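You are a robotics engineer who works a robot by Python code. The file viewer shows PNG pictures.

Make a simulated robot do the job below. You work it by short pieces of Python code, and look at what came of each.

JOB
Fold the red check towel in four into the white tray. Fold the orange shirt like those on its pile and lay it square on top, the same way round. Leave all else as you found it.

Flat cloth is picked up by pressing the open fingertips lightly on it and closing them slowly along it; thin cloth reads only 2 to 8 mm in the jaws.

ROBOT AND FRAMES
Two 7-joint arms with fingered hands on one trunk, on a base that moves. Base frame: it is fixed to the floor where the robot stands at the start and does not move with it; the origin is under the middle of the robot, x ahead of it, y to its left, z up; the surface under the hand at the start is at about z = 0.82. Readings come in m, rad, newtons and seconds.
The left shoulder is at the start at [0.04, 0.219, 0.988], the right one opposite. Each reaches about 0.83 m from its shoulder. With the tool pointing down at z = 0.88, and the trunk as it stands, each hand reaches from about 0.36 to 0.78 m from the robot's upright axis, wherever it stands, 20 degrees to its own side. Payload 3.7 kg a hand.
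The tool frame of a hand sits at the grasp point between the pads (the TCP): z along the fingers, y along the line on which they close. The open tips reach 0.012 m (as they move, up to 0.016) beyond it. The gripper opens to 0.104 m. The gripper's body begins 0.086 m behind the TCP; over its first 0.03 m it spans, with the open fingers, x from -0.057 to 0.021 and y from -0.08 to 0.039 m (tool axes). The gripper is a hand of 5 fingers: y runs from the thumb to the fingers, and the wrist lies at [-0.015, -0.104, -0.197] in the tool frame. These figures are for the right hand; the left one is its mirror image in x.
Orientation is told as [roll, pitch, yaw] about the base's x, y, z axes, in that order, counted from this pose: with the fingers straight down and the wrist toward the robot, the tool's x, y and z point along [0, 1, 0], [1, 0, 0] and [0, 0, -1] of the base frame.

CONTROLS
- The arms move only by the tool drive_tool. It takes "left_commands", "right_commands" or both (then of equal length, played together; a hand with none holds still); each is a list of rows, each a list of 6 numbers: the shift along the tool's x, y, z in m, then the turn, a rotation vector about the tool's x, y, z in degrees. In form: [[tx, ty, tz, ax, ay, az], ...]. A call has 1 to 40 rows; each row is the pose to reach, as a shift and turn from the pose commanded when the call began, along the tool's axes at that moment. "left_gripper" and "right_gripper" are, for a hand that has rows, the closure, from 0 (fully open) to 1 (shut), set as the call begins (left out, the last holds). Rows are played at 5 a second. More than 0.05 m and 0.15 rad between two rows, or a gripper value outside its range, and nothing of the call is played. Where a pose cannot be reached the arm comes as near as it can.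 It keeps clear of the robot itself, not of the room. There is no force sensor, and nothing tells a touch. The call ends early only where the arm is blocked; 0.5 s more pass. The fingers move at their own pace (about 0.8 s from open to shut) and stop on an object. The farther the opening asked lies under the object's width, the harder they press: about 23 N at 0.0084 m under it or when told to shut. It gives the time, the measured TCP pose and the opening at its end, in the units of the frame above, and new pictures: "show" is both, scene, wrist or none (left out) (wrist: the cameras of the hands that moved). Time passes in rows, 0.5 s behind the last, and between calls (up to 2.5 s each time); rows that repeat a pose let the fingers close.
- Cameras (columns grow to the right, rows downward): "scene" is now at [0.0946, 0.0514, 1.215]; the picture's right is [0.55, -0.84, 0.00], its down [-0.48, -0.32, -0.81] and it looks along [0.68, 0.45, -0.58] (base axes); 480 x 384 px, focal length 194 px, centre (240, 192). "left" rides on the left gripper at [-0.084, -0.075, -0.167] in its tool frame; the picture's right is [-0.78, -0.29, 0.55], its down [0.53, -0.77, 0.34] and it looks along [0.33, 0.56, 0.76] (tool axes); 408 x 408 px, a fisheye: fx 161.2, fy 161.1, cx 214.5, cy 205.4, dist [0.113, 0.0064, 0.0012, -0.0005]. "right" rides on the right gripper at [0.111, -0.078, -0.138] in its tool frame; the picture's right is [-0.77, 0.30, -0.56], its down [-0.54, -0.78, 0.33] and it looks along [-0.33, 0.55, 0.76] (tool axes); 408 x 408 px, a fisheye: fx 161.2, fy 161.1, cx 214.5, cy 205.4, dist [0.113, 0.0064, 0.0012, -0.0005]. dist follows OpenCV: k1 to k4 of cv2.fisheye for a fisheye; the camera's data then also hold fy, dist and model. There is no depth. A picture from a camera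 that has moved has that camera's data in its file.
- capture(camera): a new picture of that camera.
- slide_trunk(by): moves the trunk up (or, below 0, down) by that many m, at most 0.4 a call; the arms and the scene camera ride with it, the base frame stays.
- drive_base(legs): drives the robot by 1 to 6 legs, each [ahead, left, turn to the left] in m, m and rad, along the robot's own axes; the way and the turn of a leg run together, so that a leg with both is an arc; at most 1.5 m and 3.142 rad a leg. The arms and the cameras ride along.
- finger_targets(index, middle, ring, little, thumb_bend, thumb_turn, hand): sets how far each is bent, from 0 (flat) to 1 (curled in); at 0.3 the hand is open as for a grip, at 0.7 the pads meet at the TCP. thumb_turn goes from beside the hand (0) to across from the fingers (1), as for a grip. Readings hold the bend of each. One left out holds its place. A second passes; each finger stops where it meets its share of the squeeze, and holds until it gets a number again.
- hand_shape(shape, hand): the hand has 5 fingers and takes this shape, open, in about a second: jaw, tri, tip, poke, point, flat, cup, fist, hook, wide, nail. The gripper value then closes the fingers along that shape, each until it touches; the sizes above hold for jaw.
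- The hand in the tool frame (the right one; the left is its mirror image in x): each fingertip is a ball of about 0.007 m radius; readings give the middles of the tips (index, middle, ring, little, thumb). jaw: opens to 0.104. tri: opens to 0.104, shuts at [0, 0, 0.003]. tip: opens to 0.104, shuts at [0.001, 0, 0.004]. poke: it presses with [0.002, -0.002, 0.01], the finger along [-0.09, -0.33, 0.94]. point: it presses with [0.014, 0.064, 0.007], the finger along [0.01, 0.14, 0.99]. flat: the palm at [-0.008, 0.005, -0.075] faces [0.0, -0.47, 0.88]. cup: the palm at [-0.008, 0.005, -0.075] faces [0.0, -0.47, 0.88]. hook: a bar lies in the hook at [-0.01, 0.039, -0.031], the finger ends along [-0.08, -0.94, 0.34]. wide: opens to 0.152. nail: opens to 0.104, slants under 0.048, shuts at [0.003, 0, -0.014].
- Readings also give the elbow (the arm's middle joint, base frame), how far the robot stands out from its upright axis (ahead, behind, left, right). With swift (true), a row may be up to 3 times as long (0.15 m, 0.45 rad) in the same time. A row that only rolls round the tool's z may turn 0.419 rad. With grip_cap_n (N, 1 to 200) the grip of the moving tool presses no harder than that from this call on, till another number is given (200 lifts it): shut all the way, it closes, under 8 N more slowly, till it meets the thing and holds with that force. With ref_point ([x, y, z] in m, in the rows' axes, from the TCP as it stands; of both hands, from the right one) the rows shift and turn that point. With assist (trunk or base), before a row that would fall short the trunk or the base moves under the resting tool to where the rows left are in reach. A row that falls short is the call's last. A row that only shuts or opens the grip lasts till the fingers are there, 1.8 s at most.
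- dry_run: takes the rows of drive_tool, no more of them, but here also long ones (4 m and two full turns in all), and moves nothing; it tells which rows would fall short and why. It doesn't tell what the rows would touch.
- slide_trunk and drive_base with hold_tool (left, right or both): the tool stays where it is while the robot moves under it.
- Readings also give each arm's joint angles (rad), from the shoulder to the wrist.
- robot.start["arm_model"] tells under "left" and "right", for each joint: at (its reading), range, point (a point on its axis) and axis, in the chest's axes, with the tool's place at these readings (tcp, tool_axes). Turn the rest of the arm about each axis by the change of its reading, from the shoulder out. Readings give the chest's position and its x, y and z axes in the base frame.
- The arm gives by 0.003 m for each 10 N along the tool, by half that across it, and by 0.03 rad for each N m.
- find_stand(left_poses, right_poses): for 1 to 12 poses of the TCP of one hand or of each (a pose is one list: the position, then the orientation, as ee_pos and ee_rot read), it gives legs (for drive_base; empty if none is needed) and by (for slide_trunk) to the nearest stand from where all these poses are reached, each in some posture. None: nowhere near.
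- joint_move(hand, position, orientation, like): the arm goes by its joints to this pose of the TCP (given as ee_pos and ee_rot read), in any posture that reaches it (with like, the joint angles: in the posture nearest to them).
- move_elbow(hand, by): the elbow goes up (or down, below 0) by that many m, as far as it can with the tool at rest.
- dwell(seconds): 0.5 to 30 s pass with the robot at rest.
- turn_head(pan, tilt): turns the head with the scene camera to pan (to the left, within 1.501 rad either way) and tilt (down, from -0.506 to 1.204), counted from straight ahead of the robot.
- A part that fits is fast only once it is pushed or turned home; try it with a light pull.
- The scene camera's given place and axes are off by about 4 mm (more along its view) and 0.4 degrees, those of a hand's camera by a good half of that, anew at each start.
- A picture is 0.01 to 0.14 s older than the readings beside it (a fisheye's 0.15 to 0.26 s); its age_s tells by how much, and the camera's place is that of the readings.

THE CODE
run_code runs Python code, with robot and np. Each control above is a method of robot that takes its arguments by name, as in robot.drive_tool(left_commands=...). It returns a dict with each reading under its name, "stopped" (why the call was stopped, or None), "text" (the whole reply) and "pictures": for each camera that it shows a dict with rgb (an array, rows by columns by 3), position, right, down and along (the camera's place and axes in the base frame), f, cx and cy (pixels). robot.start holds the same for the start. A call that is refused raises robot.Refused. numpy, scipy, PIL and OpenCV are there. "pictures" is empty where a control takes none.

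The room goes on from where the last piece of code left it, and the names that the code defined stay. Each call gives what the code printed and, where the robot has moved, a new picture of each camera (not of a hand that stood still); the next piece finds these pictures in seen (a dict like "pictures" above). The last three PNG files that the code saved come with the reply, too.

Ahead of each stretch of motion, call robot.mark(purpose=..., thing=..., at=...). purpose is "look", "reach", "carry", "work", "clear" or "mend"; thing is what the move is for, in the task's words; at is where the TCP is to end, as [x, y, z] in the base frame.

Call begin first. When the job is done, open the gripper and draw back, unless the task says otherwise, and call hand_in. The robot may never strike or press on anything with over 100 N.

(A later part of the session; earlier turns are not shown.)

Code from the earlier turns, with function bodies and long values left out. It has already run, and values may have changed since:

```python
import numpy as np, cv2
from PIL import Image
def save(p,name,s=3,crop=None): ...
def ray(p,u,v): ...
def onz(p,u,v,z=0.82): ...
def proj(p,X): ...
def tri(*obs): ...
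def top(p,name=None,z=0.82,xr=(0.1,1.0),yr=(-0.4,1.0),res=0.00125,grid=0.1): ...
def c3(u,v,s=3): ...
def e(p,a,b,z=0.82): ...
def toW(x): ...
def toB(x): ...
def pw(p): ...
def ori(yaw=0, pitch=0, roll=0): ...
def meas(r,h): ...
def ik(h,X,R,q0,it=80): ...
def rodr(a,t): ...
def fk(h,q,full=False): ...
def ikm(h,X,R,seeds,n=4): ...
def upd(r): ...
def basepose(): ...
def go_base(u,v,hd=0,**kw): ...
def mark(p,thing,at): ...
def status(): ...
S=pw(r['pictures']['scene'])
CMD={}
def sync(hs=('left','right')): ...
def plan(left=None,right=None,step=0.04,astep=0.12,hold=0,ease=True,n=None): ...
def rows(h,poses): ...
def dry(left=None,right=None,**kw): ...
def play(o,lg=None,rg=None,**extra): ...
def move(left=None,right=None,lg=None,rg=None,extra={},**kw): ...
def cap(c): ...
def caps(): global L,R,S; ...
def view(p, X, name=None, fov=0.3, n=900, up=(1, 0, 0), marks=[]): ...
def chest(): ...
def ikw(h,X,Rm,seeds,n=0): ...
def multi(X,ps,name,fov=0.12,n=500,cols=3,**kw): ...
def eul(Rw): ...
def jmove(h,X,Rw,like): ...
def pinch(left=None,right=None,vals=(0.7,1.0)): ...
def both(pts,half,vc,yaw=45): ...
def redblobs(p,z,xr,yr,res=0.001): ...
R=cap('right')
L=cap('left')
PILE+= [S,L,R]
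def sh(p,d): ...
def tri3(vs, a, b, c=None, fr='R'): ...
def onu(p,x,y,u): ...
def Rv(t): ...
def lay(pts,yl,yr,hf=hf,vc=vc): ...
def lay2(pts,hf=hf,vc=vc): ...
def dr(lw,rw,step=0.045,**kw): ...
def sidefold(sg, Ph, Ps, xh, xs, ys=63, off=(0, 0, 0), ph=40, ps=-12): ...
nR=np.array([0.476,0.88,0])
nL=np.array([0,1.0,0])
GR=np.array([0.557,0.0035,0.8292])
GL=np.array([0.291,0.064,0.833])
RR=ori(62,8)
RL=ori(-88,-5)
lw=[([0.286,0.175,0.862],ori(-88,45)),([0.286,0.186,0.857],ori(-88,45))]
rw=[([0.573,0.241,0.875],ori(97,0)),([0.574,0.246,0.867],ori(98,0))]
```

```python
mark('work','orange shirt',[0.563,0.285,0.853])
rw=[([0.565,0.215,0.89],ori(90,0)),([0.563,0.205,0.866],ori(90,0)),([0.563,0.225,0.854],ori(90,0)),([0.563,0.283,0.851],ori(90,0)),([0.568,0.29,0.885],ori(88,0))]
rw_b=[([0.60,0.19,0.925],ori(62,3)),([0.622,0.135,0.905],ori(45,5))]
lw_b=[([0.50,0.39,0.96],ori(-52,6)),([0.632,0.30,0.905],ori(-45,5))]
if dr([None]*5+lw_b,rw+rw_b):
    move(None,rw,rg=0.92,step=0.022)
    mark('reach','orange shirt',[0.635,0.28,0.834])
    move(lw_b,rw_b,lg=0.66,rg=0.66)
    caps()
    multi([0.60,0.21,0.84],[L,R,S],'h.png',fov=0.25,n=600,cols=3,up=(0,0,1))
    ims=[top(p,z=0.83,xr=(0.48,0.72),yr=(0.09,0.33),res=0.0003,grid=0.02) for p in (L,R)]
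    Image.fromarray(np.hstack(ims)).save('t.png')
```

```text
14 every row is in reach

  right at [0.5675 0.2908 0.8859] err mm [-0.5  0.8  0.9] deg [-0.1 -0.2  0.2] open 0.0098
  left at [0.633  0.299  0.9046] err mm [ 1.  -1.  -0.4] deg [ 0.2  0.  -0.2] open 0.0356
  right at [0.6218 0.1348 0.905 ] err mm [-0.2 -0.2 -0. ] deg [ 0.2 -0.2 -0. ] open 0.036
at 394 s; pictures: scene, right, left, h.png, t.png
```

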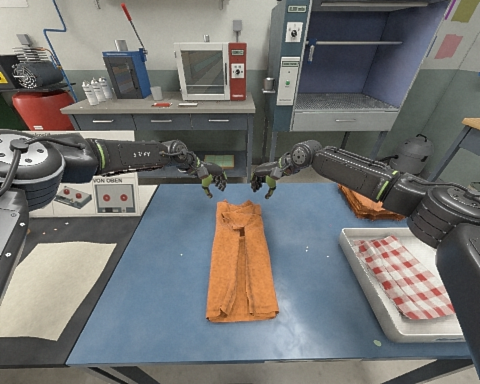

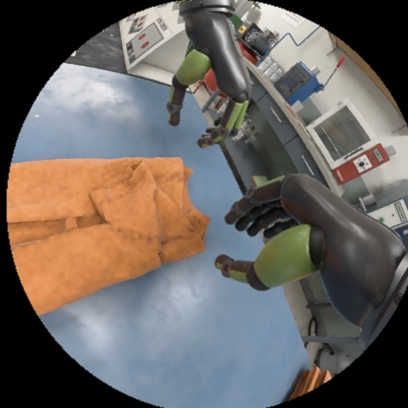

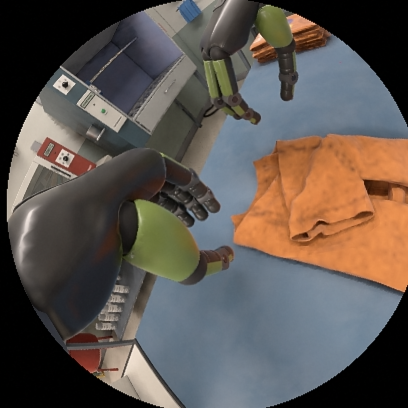

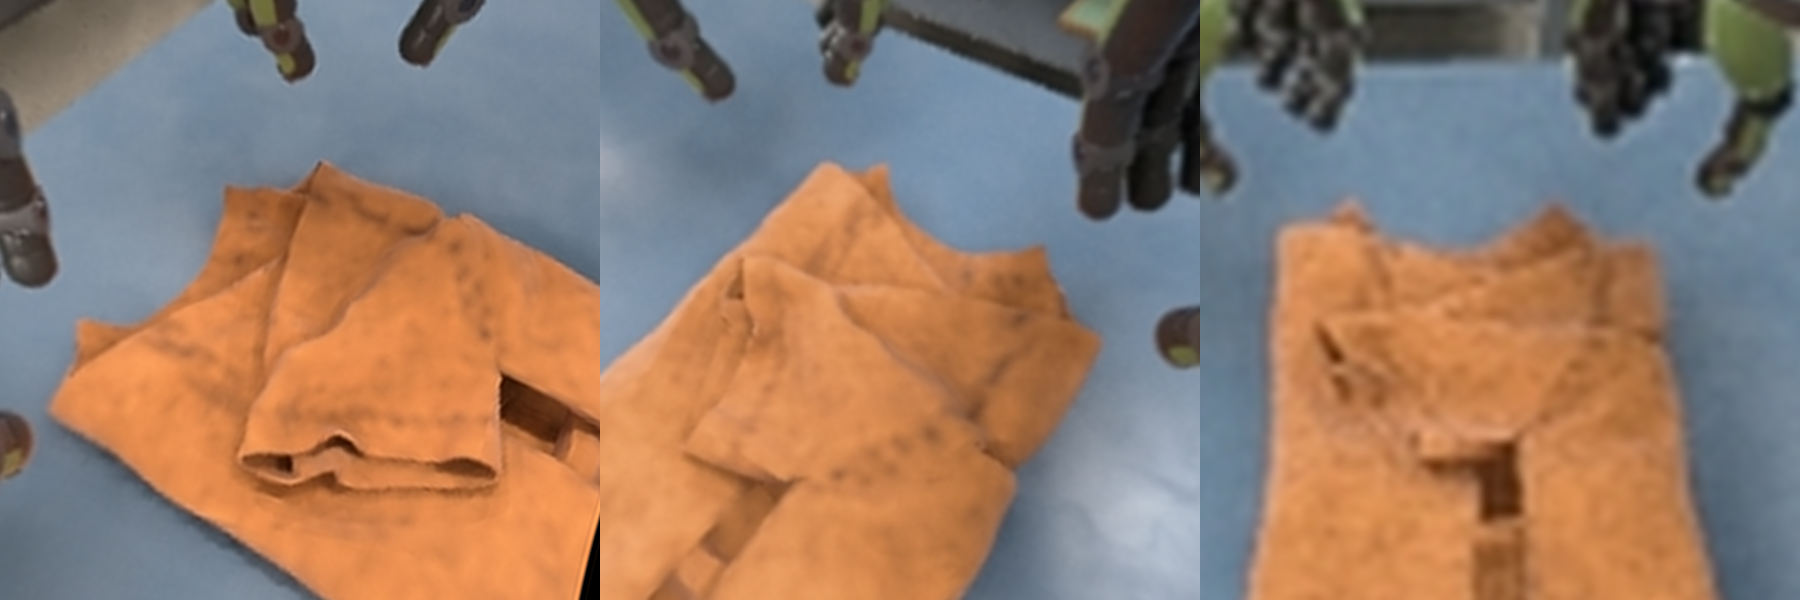

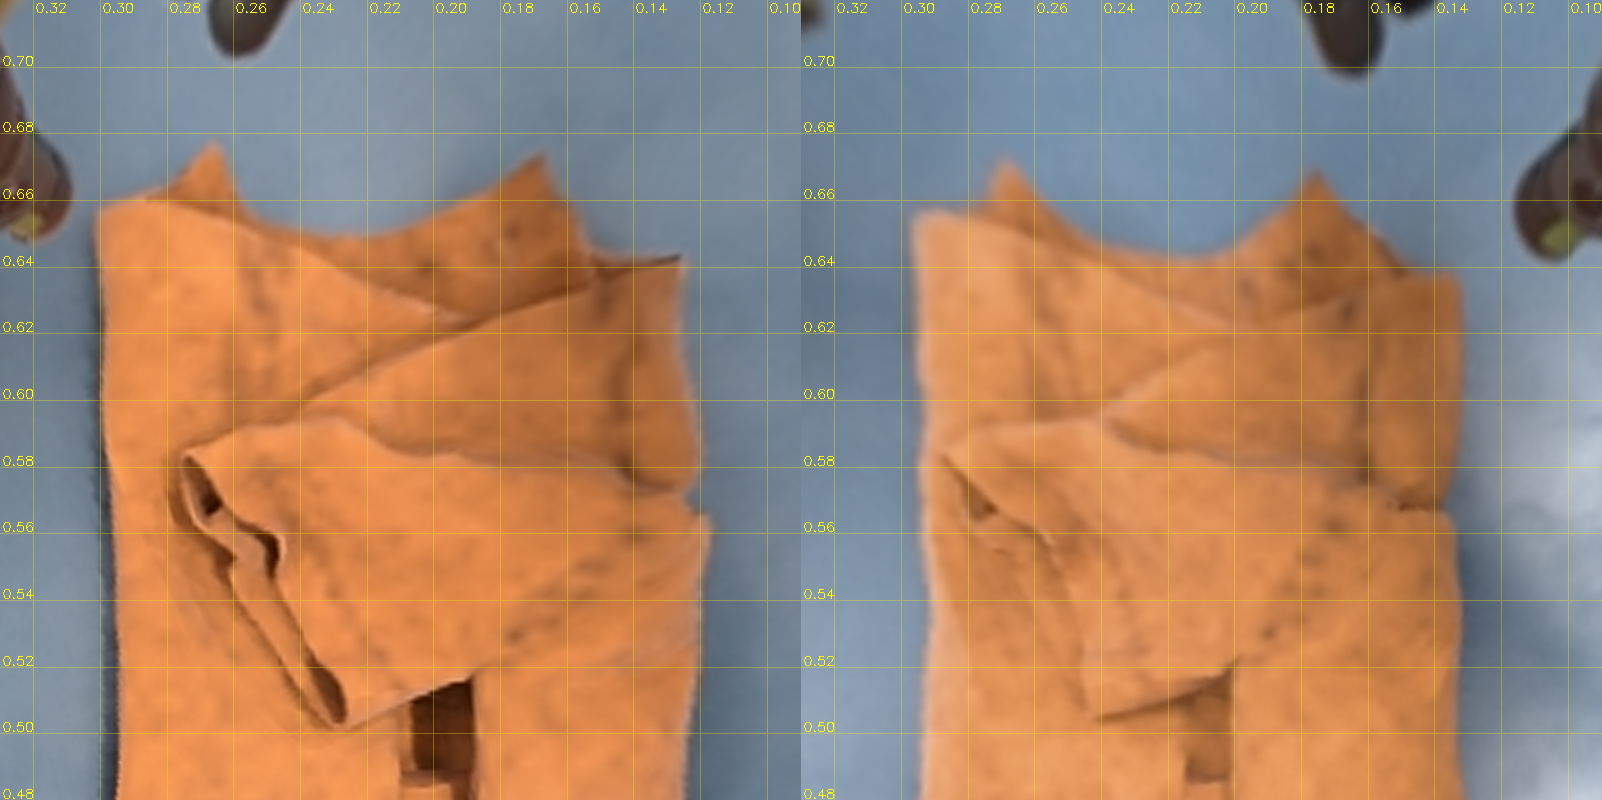

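```python
GL=np.array([0.646,0.289,0.8335]); GR=np.array([0.625,0.144,0.829])
def half(pts,du=0,vl=0.288,vr=0.140):
    return [([u+du,vl,z],Rv(t)@ori(-45)) for u,z,t in pts],[([u+du-0.008,vr,z-0.004],Rv(t)@ori(45)) for u,z,t in pts]
lw,rw=half([(0.62,0.90,8),(0.56,0.975,18),(0.52,1.005,25)])
dr([(GL,ori(-45))]+lw,[(GR,ori(45))]+rw)
for du,t in ((0.10,45),(0.12,55),(0.14,60)):
    l2,r2=half([(0.35,0.955,t*0.8),(0.305,0.91,t*0.95),(0.275,0.872,t)],du=du)
    print(du,t); dr(lw[2:]+l2,rw[2:]+r2)
```

```text
9 every row is in reach

0.1 45
10 left hand would fall short: row 8, 9, 10 (row 8: joint 5, 7 at its end (1 is at the shoulder); short by 0.043 m and 0.087 rad; another posture of the arm reaches the last pose; with assist the robot looks for a place from which the rows are in reach)

0.12 55
11 left hand would fall short: row 8, 9, 10, 11 (row 8: joint 5, 7 at its end (1 is at the shoulder); short by 0.025 m and 0.07 rad; another posture of the arm reaches the last pose; with assist the robot looks for a place from which the rows are in reach)

0.14 60
11 left hand would fall short: row 8, 9, 10, 11 (row 8: joint 5, 7 at its end (1 is at the shoulder); short by 0.027 m and 0.105 rad; another posture of the arm reaches the last pose; with assist the robot looks for a place from which the rows are in reach)
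at 394 s; pictures: scene
```

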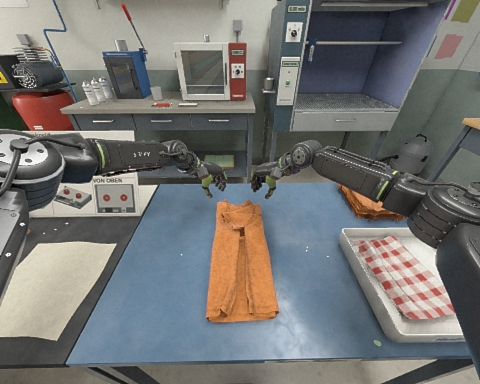

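```python
status()
def half(pts,du=0,vl=0.288,vr=0.140):
    return [([u+du,vl,z],ori(-y,t)) for u,z,t,y in pts],[([u+du-0.008,vr,z-0.004],ori(y,t)) for u,z,t,y in pts]
lw,rw=half([(0.62,0.90,8,45),(0.56,0.975,18,45),(0.52,1.005,25,45)])
for du,t,y in ((0.06,40,45),(0.10,45,45),(0.10,45,35),(0.12,55,35),(0.14,50,30)):
    l2,r2=half([(0.35,0.955,t*0.8,y),(0.305,0.91,t*0.95,y),(0.275,0.872,t,y)],du=du)
    print(du,t,y); dr([(GL,ori(-45))]+lw+l2,[(GR,ori(45))]+rw+r2)
```

```text
left [0.633  0.299  0.9046] yaw -45.2 pitch 4.9 roll 0.1 open 0.0356 q [ 1.9   0.32 -2.32  1.09 -0.62  0.51  2.65] elb [0.31 0.52 1.19]
right [0.6218 0.1348 0.905 ] yaw 45.0 pitch 5.2 roll -0.0 open 0.036 q [ 1.54  0.48 -1.56  1.17  1.64 -0.83 -0.14] elb [ 0.3  -0.13  1.1 ]
chest [-0.023  0.219  1.104] t 394.3
0.06 40 45
15 every row is in reach

0.1 45 45
14 every row is in reach

0.1 45 35
14 every row is in reach

0.12 55 35
16 every row is in reach

0.14 50 30
15 every row is in reach
at 394 s; pictures: scene
```

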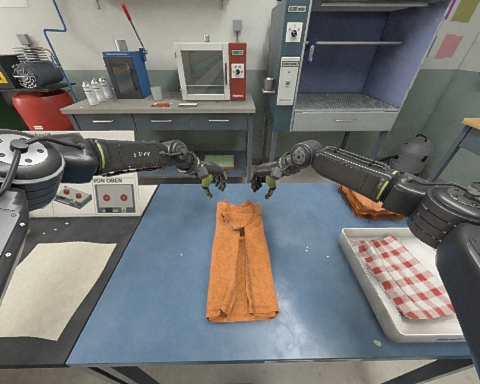

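```python
move([(GL+[0,0,0.025],ori(-45)),(GL,ori(-45))],[(GR+[0,0,0.025],ori(45)),(GR,ori(45))],step=0.03)
caps()
Image.fromarray(np.hstack([view(L,GL,fov=0.1,n=600,up=(0,0,1))['rgb'],view(R,GR,fov=0.1,n=600,up=(0,0,1))['rgb']])).save('a.png')
pinch(GL,GR,vals=(0.83,1.0))
mark('work','orange shirt',[0.275,0.288,0.872])
lw,rw=half([(0.638,0.868,3,45),(0.618,0.905,8,45)])
move(lw,rw,step=0.025)
caps()
multi([0.60,0.21,0.87],[L,R,S],'h.png',fov=0.25,n=600,cols=3,up=(0,0,1));
```

```text
left at [0.6468 0.2887 0.8343] err mm [ 0.8 -0.3  0.8] deg [-0.  -0.3 -0.2] open 0.0356
  right at [0.6246 0.1444 0.8294] err mm [-0.4  0.4  0.4] deg [ 0.  -0.2  0.1] open 0.0362
  left at [0.6469 0.2885 0.8342] err mm [ 0.9 -0.5  0.7] deg [-0.1 -0.3 -0.2] open 0.0226
  right at [0.6248 0.1444 0.8295] err mm [-0.2  0.4  0.5] deg [ 0.  -0.2  0.1] open 0.0246
  left at [0.6467 0.2884 0.834 ] err mm [ 0.7 -0.6  0.5] deg [-0.  -0.3 -0.2] open 0.0132
  right at [0.6245 0.1441 0.8289] err mm [-0.5  0.1 -0.1] deg [ 0.  -0.2  0.1] open 0.0148
  left at [0.6184 0.287  0.9046] err mm [ 0.4 -1.  -0.4] deg [ 0.2 -0.1 -0.1] open 0.0052
  right at [0.61   0.1399 0.9013] err mm [ 0.  -0.1  0.3] deg [-0.1 -0.1  0.1] open 0.003
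at 399 s; pictures: scene, right, left, a.png, h.png
```

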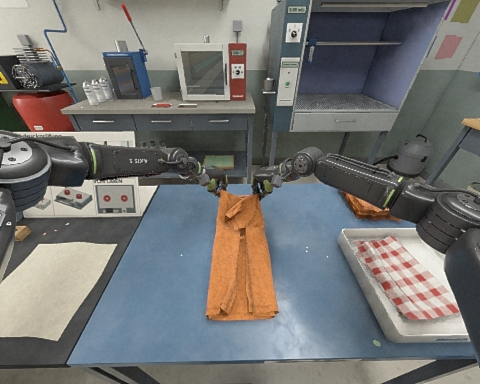

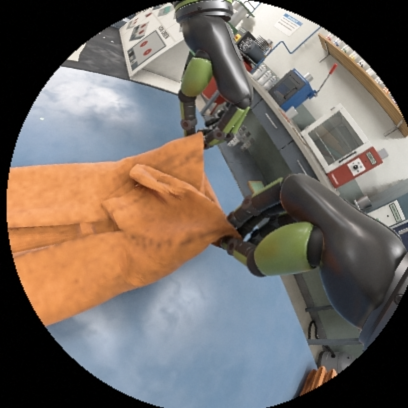

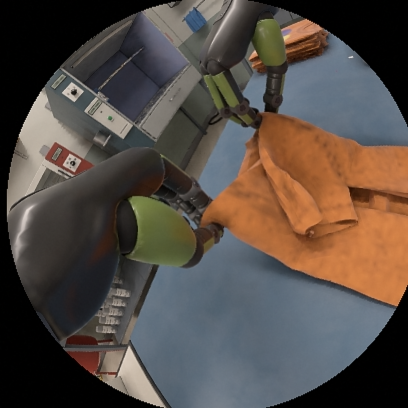

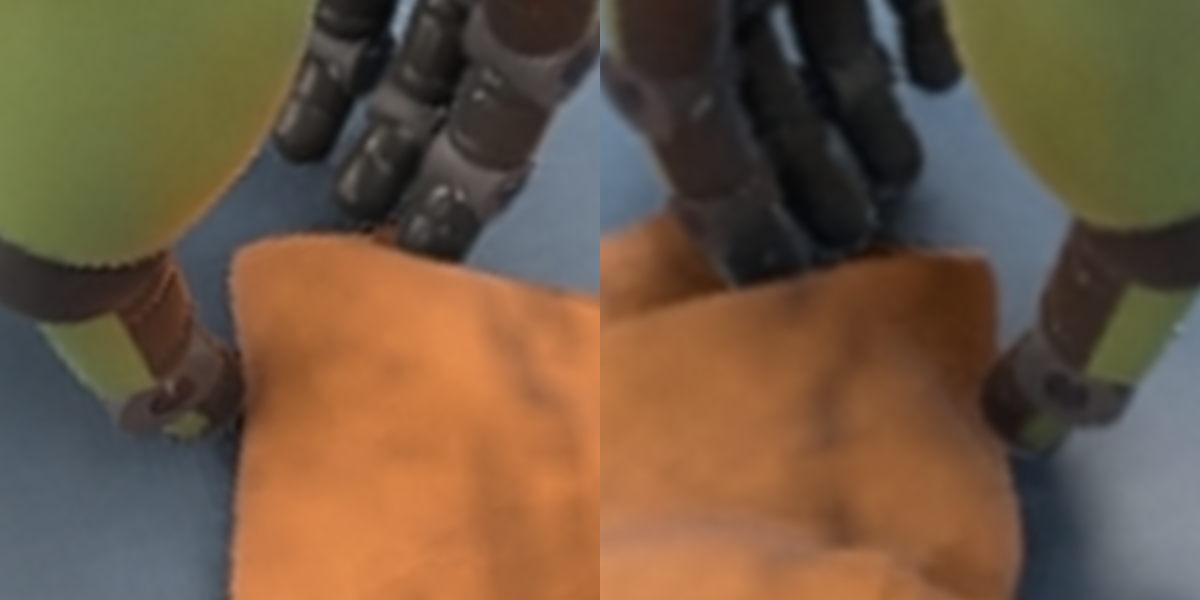

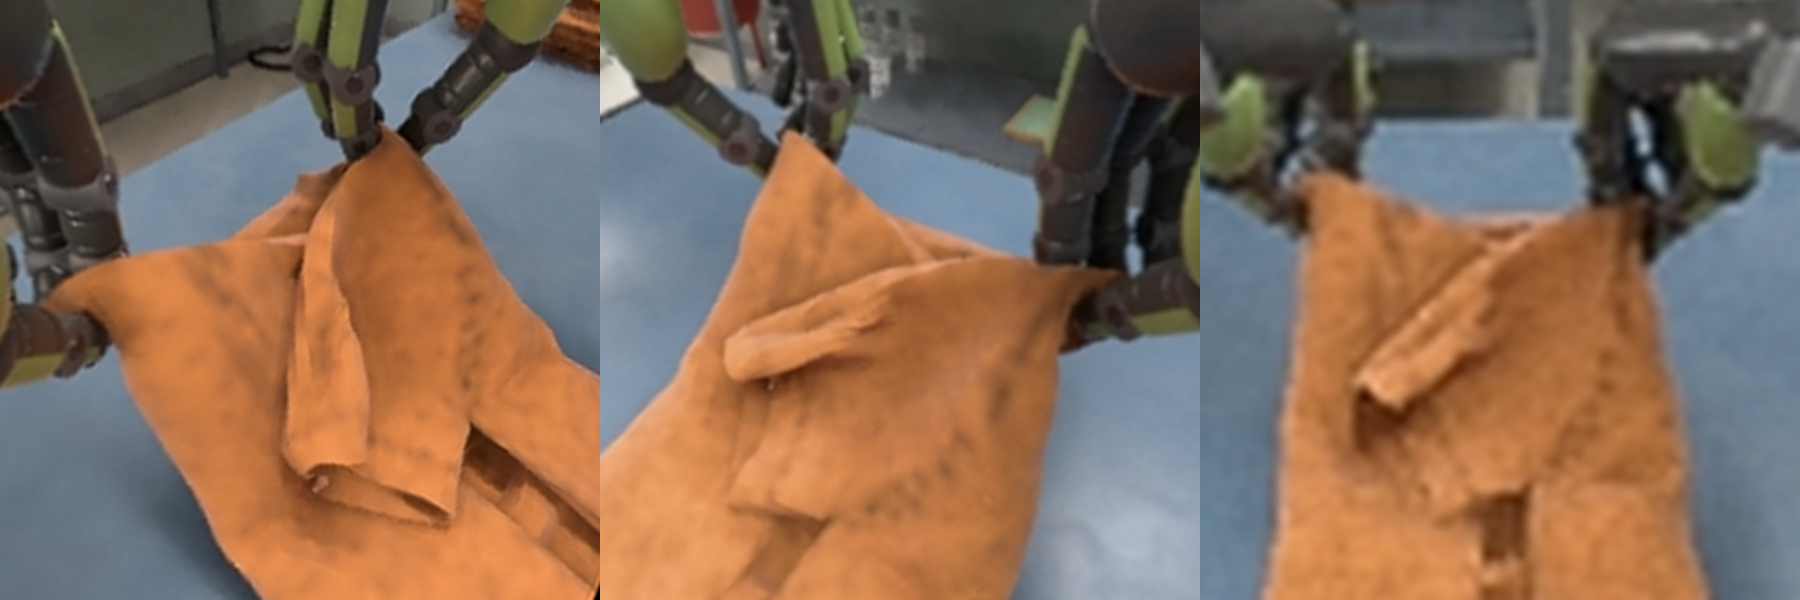

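```python
lw,rw=half([(0.565,0.972,18,45),(0.515,1.008,25,45)],vl=0.289,vr=0.138)
move(lw,rw,step=0.025)
caps(); save(S,'s.png',2.5)
multi([0.50,0.21,0.92],[L,R,S],'h.png',fov=0.3,n=600,cols=3,up=(0,0,1))
top(S,'t.png',z=0.826,xr=(0.2,0.5),yr=(0.06,0.36),res=0.0004,grid=0.02);
```

```text
left at [0.5157 0.2887 1.0076] err mm [ 0.7 -0.3 -0.4] deg [0.  0.  0.1] open 0.0048
  right at [0.5066 0.1382 1.0039] err mm [-0.4  0.2 -0.1] deg [0.  0.1 0. ] open 0.0
at 401 s; pictures: scene, right, left, s.png, h.png, t.png
```

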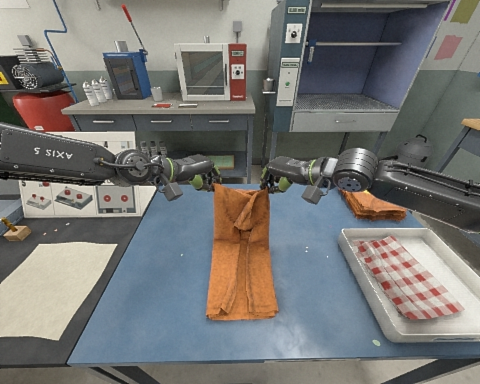

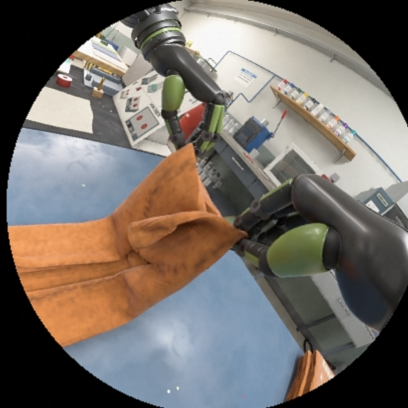

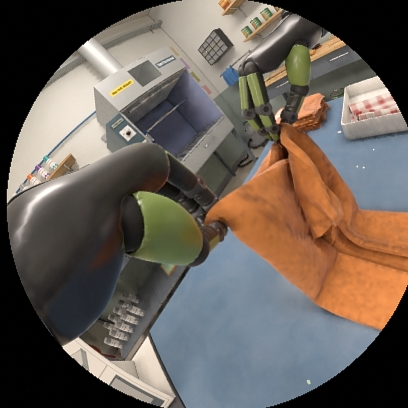

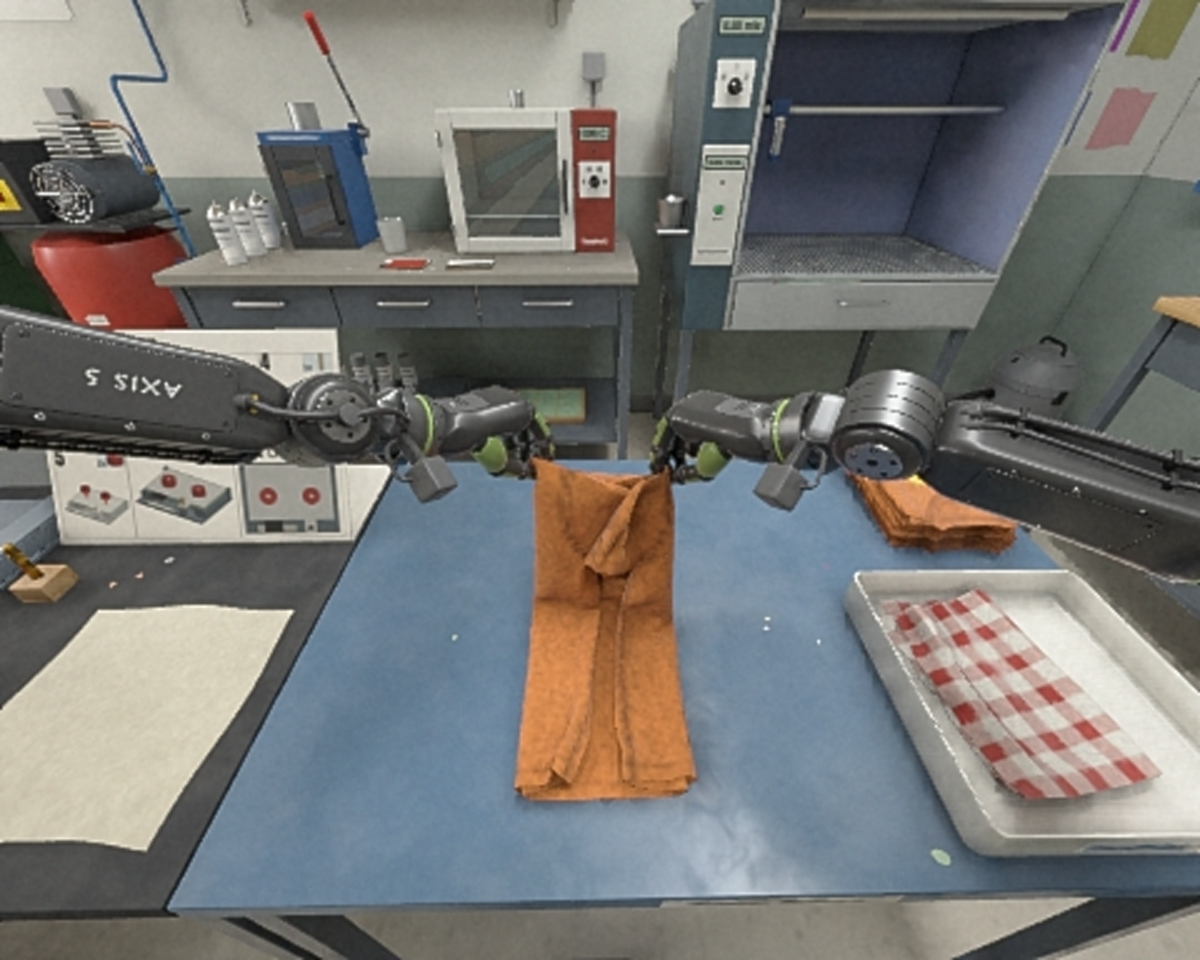

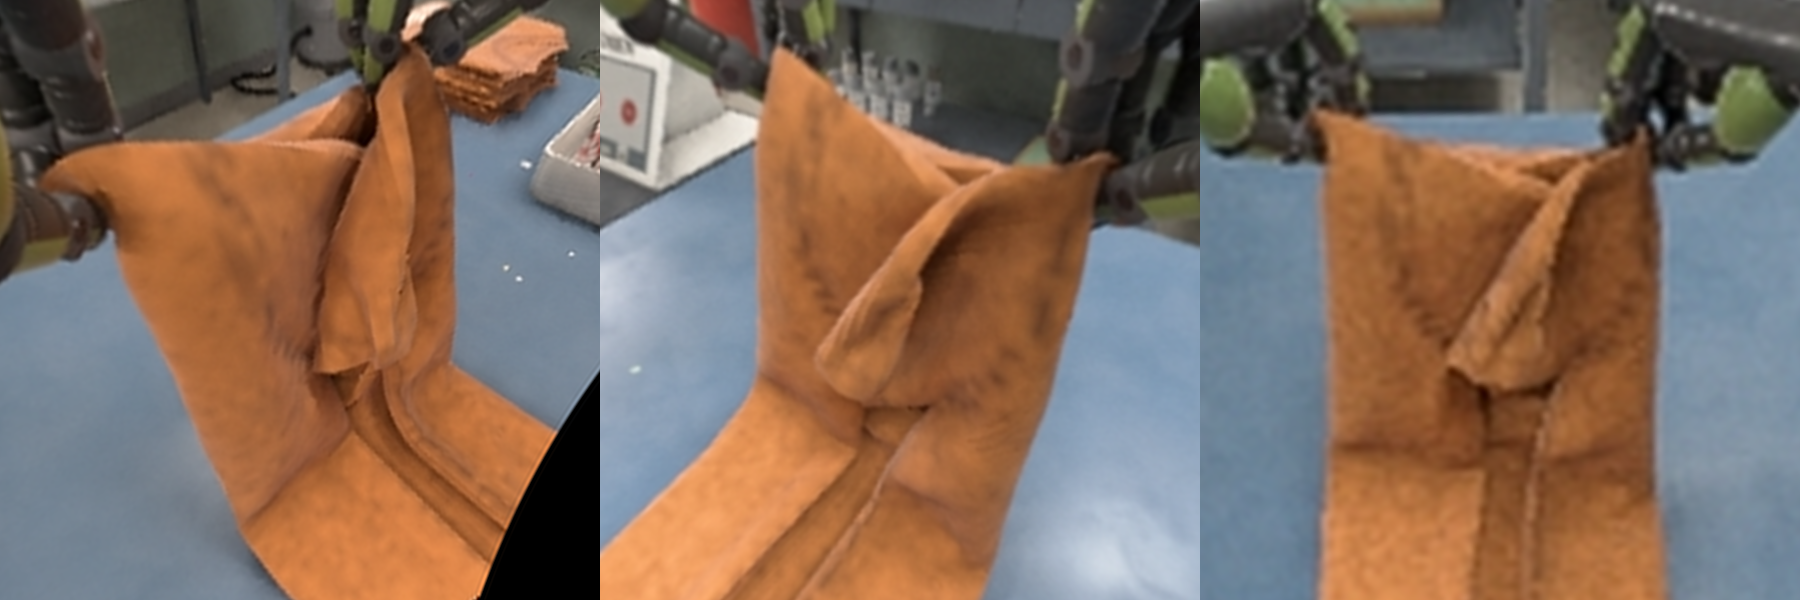

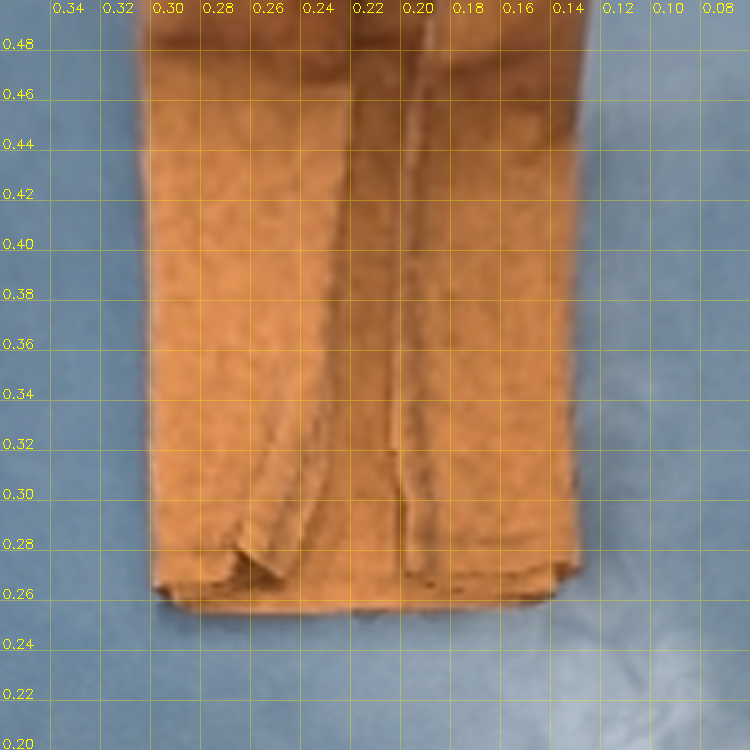

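```python
go_base(-0.125,0.217,0); sync()
print(CMD['left'][0],CMD['right'][0])
def half2(pts,vl=0.283,vr=0.133):
    return [([u,vl,z],ori(-y,t)) for u,z,t,y in pts],[([u-0.006,vr,z-0.004],ori(y,t)) for u,z,t,y in pts]
lw,rw=half2([(0.36,0.972,38,42),(0.315,0.925,46,39),(0.292,0.892,50,38)])
l3,r3=half2([(0.28,0.868,50,38)])
if dr(lw+l3,rw+r3):
    move(lw,rw,step=0.022)
    caps(); save(S,'s.png',2.5)
    multi([0.33,0.21,0.86],[L,R,S],'h.png',fov=0.3,n=600,cols=3,up=(0,0,1)); status()
```

```text
base [-0.127  0.215  0.002]
[0.41772124 0.28591475 1.0077    ] [0.40896859 0.1354088  1.004     ]
7 every row is in reach

  left at [0.2918 0.2829 0.8927] err mm [-0.2 -0.1  0.7] deg [-0.1  0.2 -0.3] open 0.0048
  right at [0.2851 0.133  0.8885] err mm [-0.9  0.   0.5] deg [-0.1  0.   0.2] open 0.0
left [0.2918 0.2829 0.8927] yaw -38.1 pitch 49.9 roll -0.2 open 0.0048 q [ 1.43  1.   -2.17  2.36 -0.89 -0.9   2.07] elb [0.1  0.69 1.07]
right [0.2851 0.133  0.8885] yaw 38.3 pitch 49.9 roll -0.1 open 0.0 q [ 0.32  1.05 -0.94  2.37 -0.61 -0.46  1.45] elb [-0.02 -0.27  0.95]
chest [-0.123  0.215  1.108] t 407.0
at 407 s; pictures: scene, right, left, s.png, h.png
```

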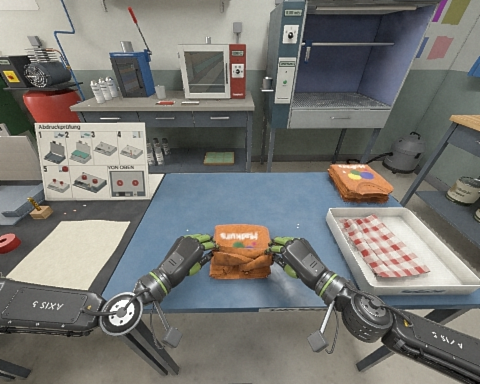

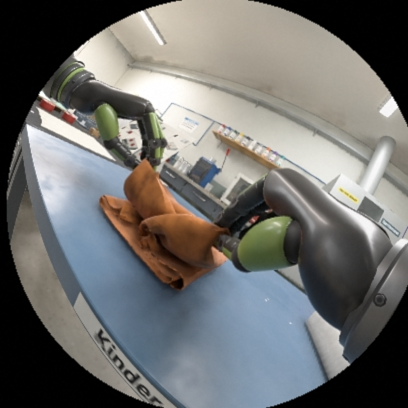

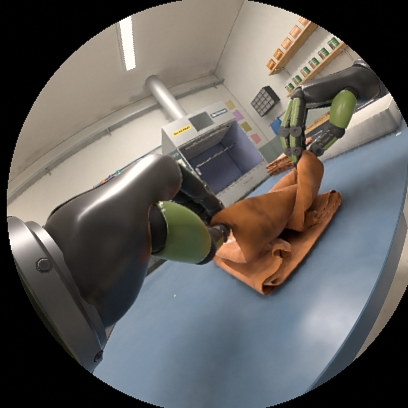

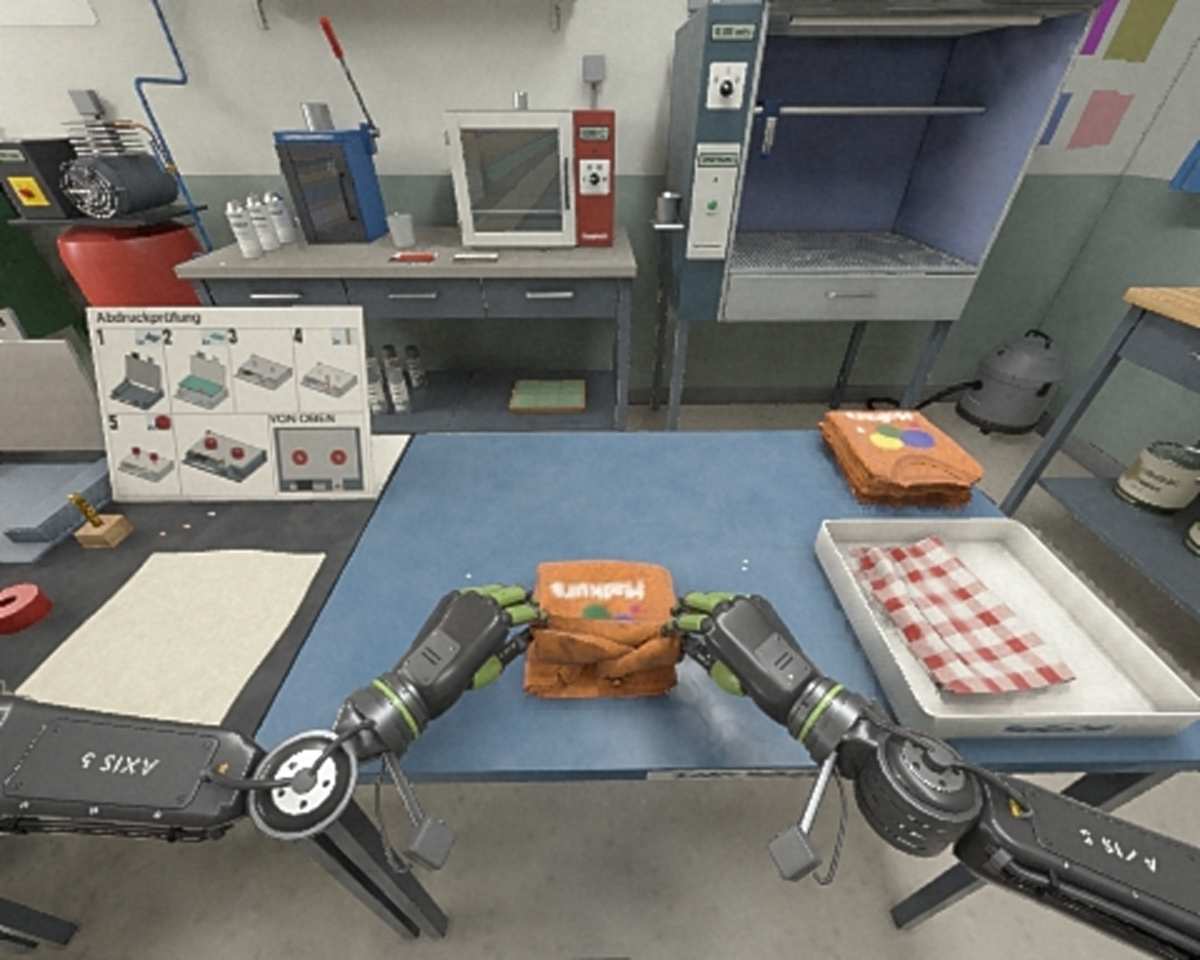

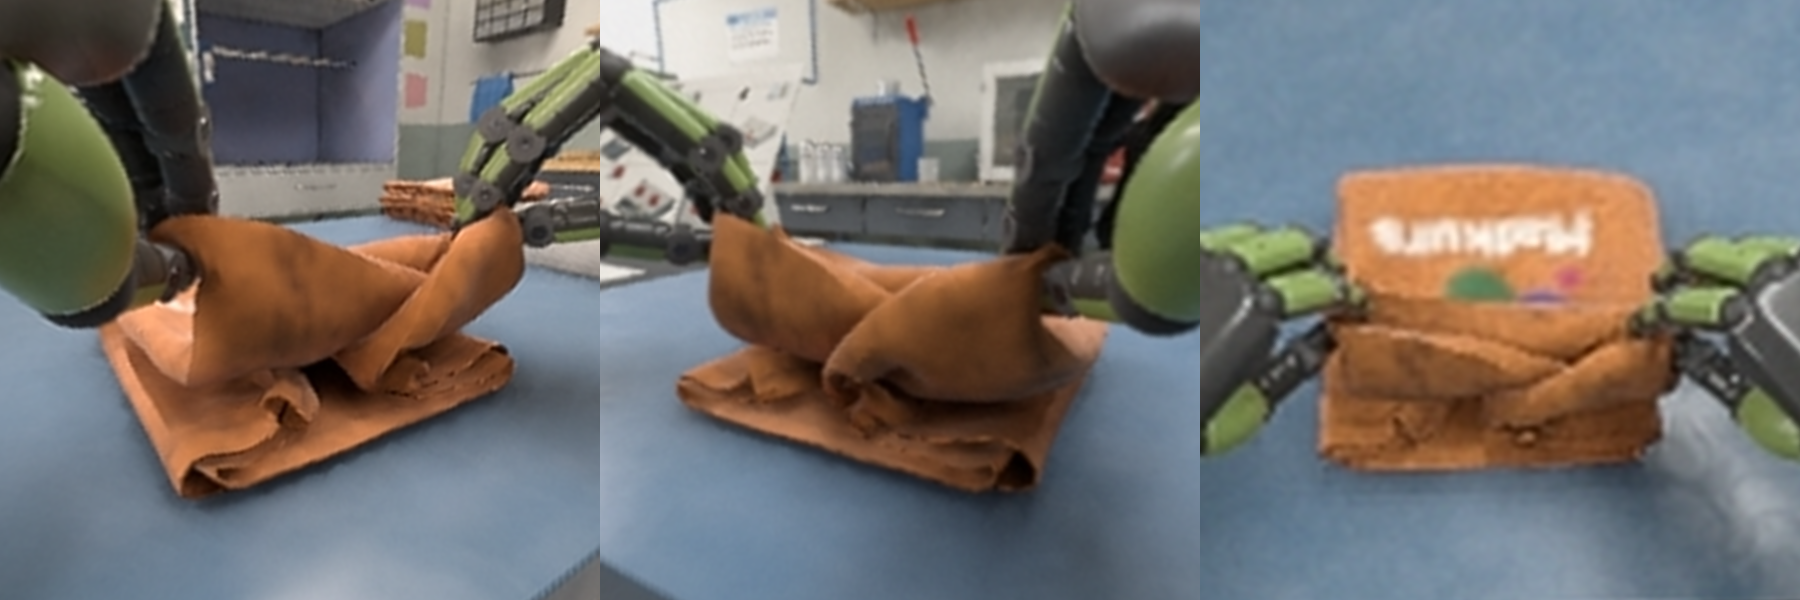

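```python
ims=[top(S,z=0.845,xr=(0.22,0.52),yr=(0.07,0.37),res=0.0004,grid=0.02),top(PILE[-3],z=0.878,xr=(0.53,0.83),yr=(-0.45,-0.15),res=0.0004,grid=0.02)]
Image.fromarray(np.hstack(ims)).save('t.png')
vs=multi([0.36,0.21,0.85],[L,R],'h.png',fov=0.24,n=900,cols=2,up=(0,0,1))
```

```text
Traceback (most recent call last):
  File "code132", line 2, in <module>
    Image.fromarray(np.hstack(ims)).save('t.png')
                    ~~~~~~~~~^^^^^
ValueError: all the input array dimensions except for the concatenation axis must match exactly, but along dimension 0, the array at index 0 has size 751 and the array at index 1 has size 750
at 407 s; pictures: none, as the robot has not moved
```

```python
def hs(ims,name):
    h=min(i.shape[0] for i in ims); Image.fromarray(np.hstack([i[:h] for i in ims])).save(name)
hs(ims,'t.png')
vs=multi([0.36,0.21,0.85],[L,R],'h.png',fov=0.24,n=900,cols=2,up=(0,0,1))
```

```text
at 407 s; pictures: t.png, h.png
```

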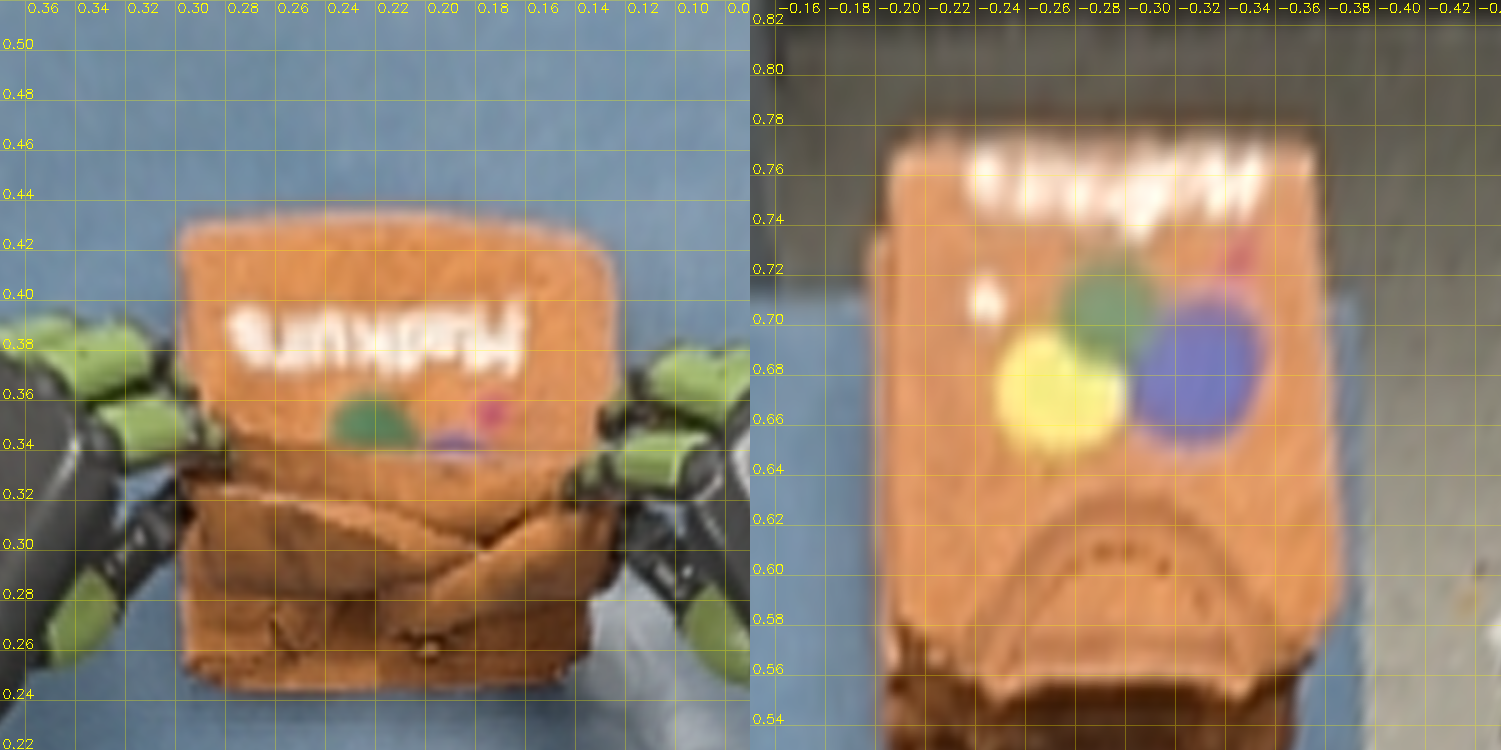

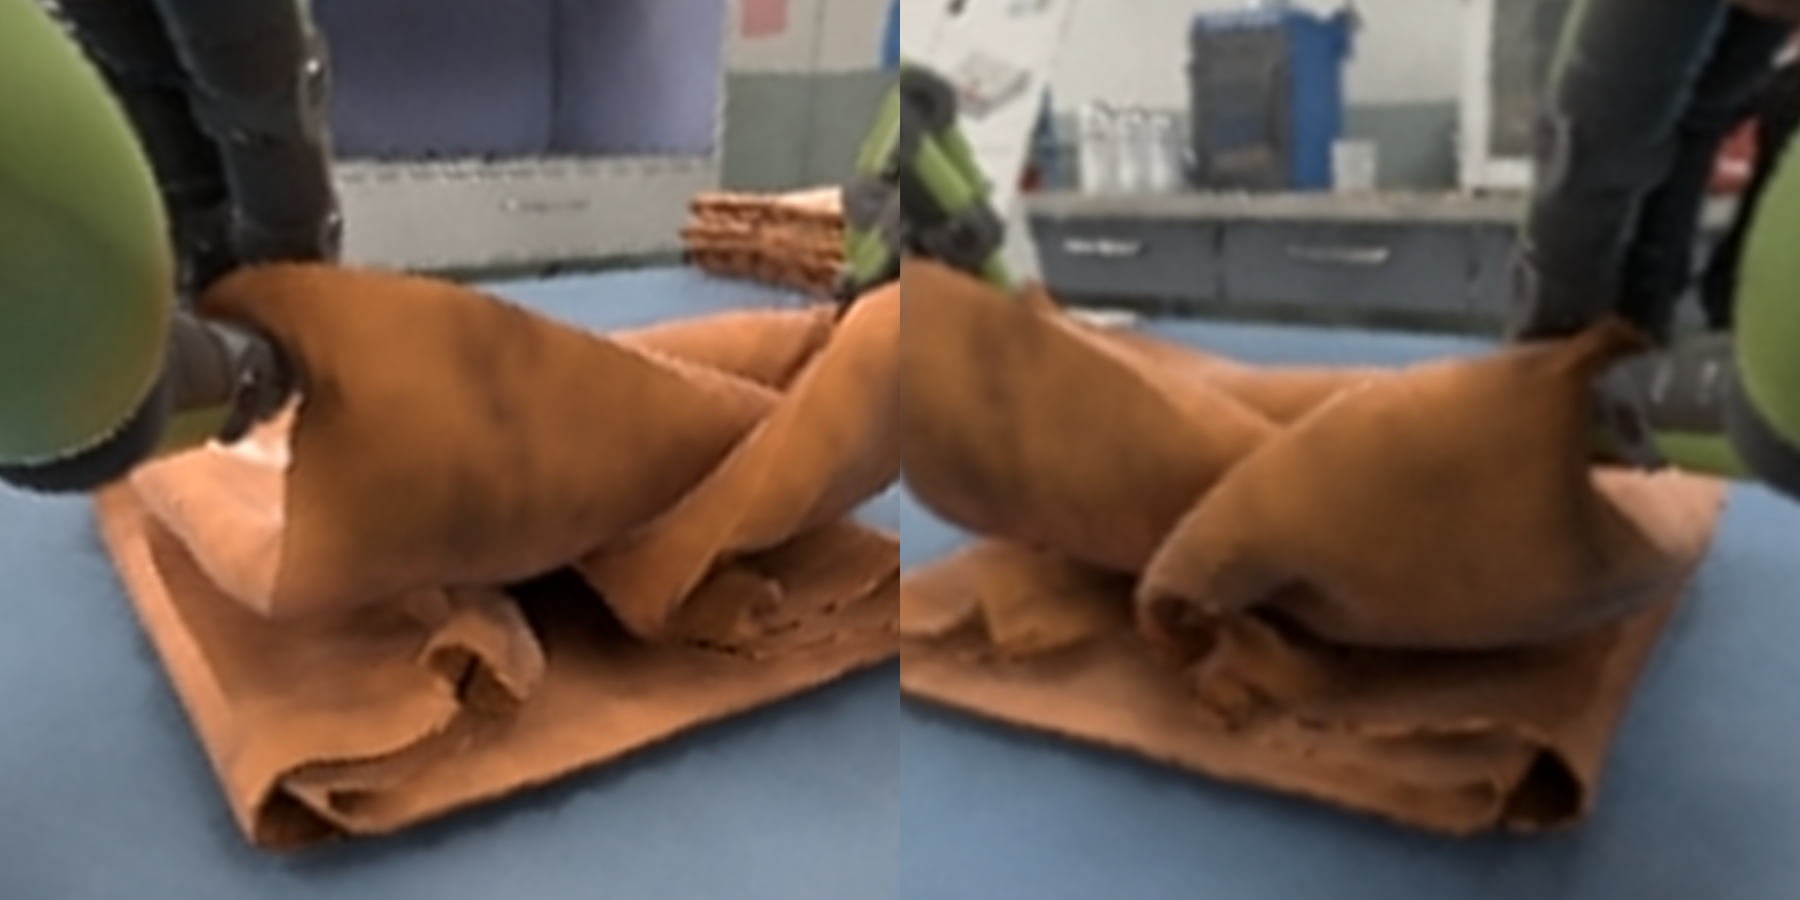

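```python
mark('mend','orange shirt',[0.285,0.285,0.866])
lw,rw=half2([(0.33,0.94,45,40),(0.41,1.005,33,43),(0.48,1.015,27,45),(0.515,0.995,25,45),(0.50,0.985,26,45),(0.45,0.985,30,44),(0.40,0.95,36,43),(0.365,0.918,42,41)],vl=0.286,vr=0.135)
if dr(lw,rw):
    move(lw,rw,step=0.022)
    caps(); save(S,'s.png',2.5)
    multi([0.40,0.21,0.87],[L,R,S],'h.png',fov=0.3,n=600,cols=3,up=(0,0,1))
    top(S,'t.png',z=0.845,xr=(0.22,0.52),yr=(0.07,0.37),res=0.0004,grid=0.02)
```

```text
12 every row is in reach

  left at [0.3652 0.2859 0.9181] err mm [ 0.2 -0.1  0.1] deg [-0.  -0.1  0.2] open 0.0048
  right at [0.3589 0.1348 0.914 ] err mm [-0.1 -0.2 -0. ] deg [0.  0.2 0.2] open 0.0
at 412 s; pictures: scene, right, left, s.png, h.png, t.png
```

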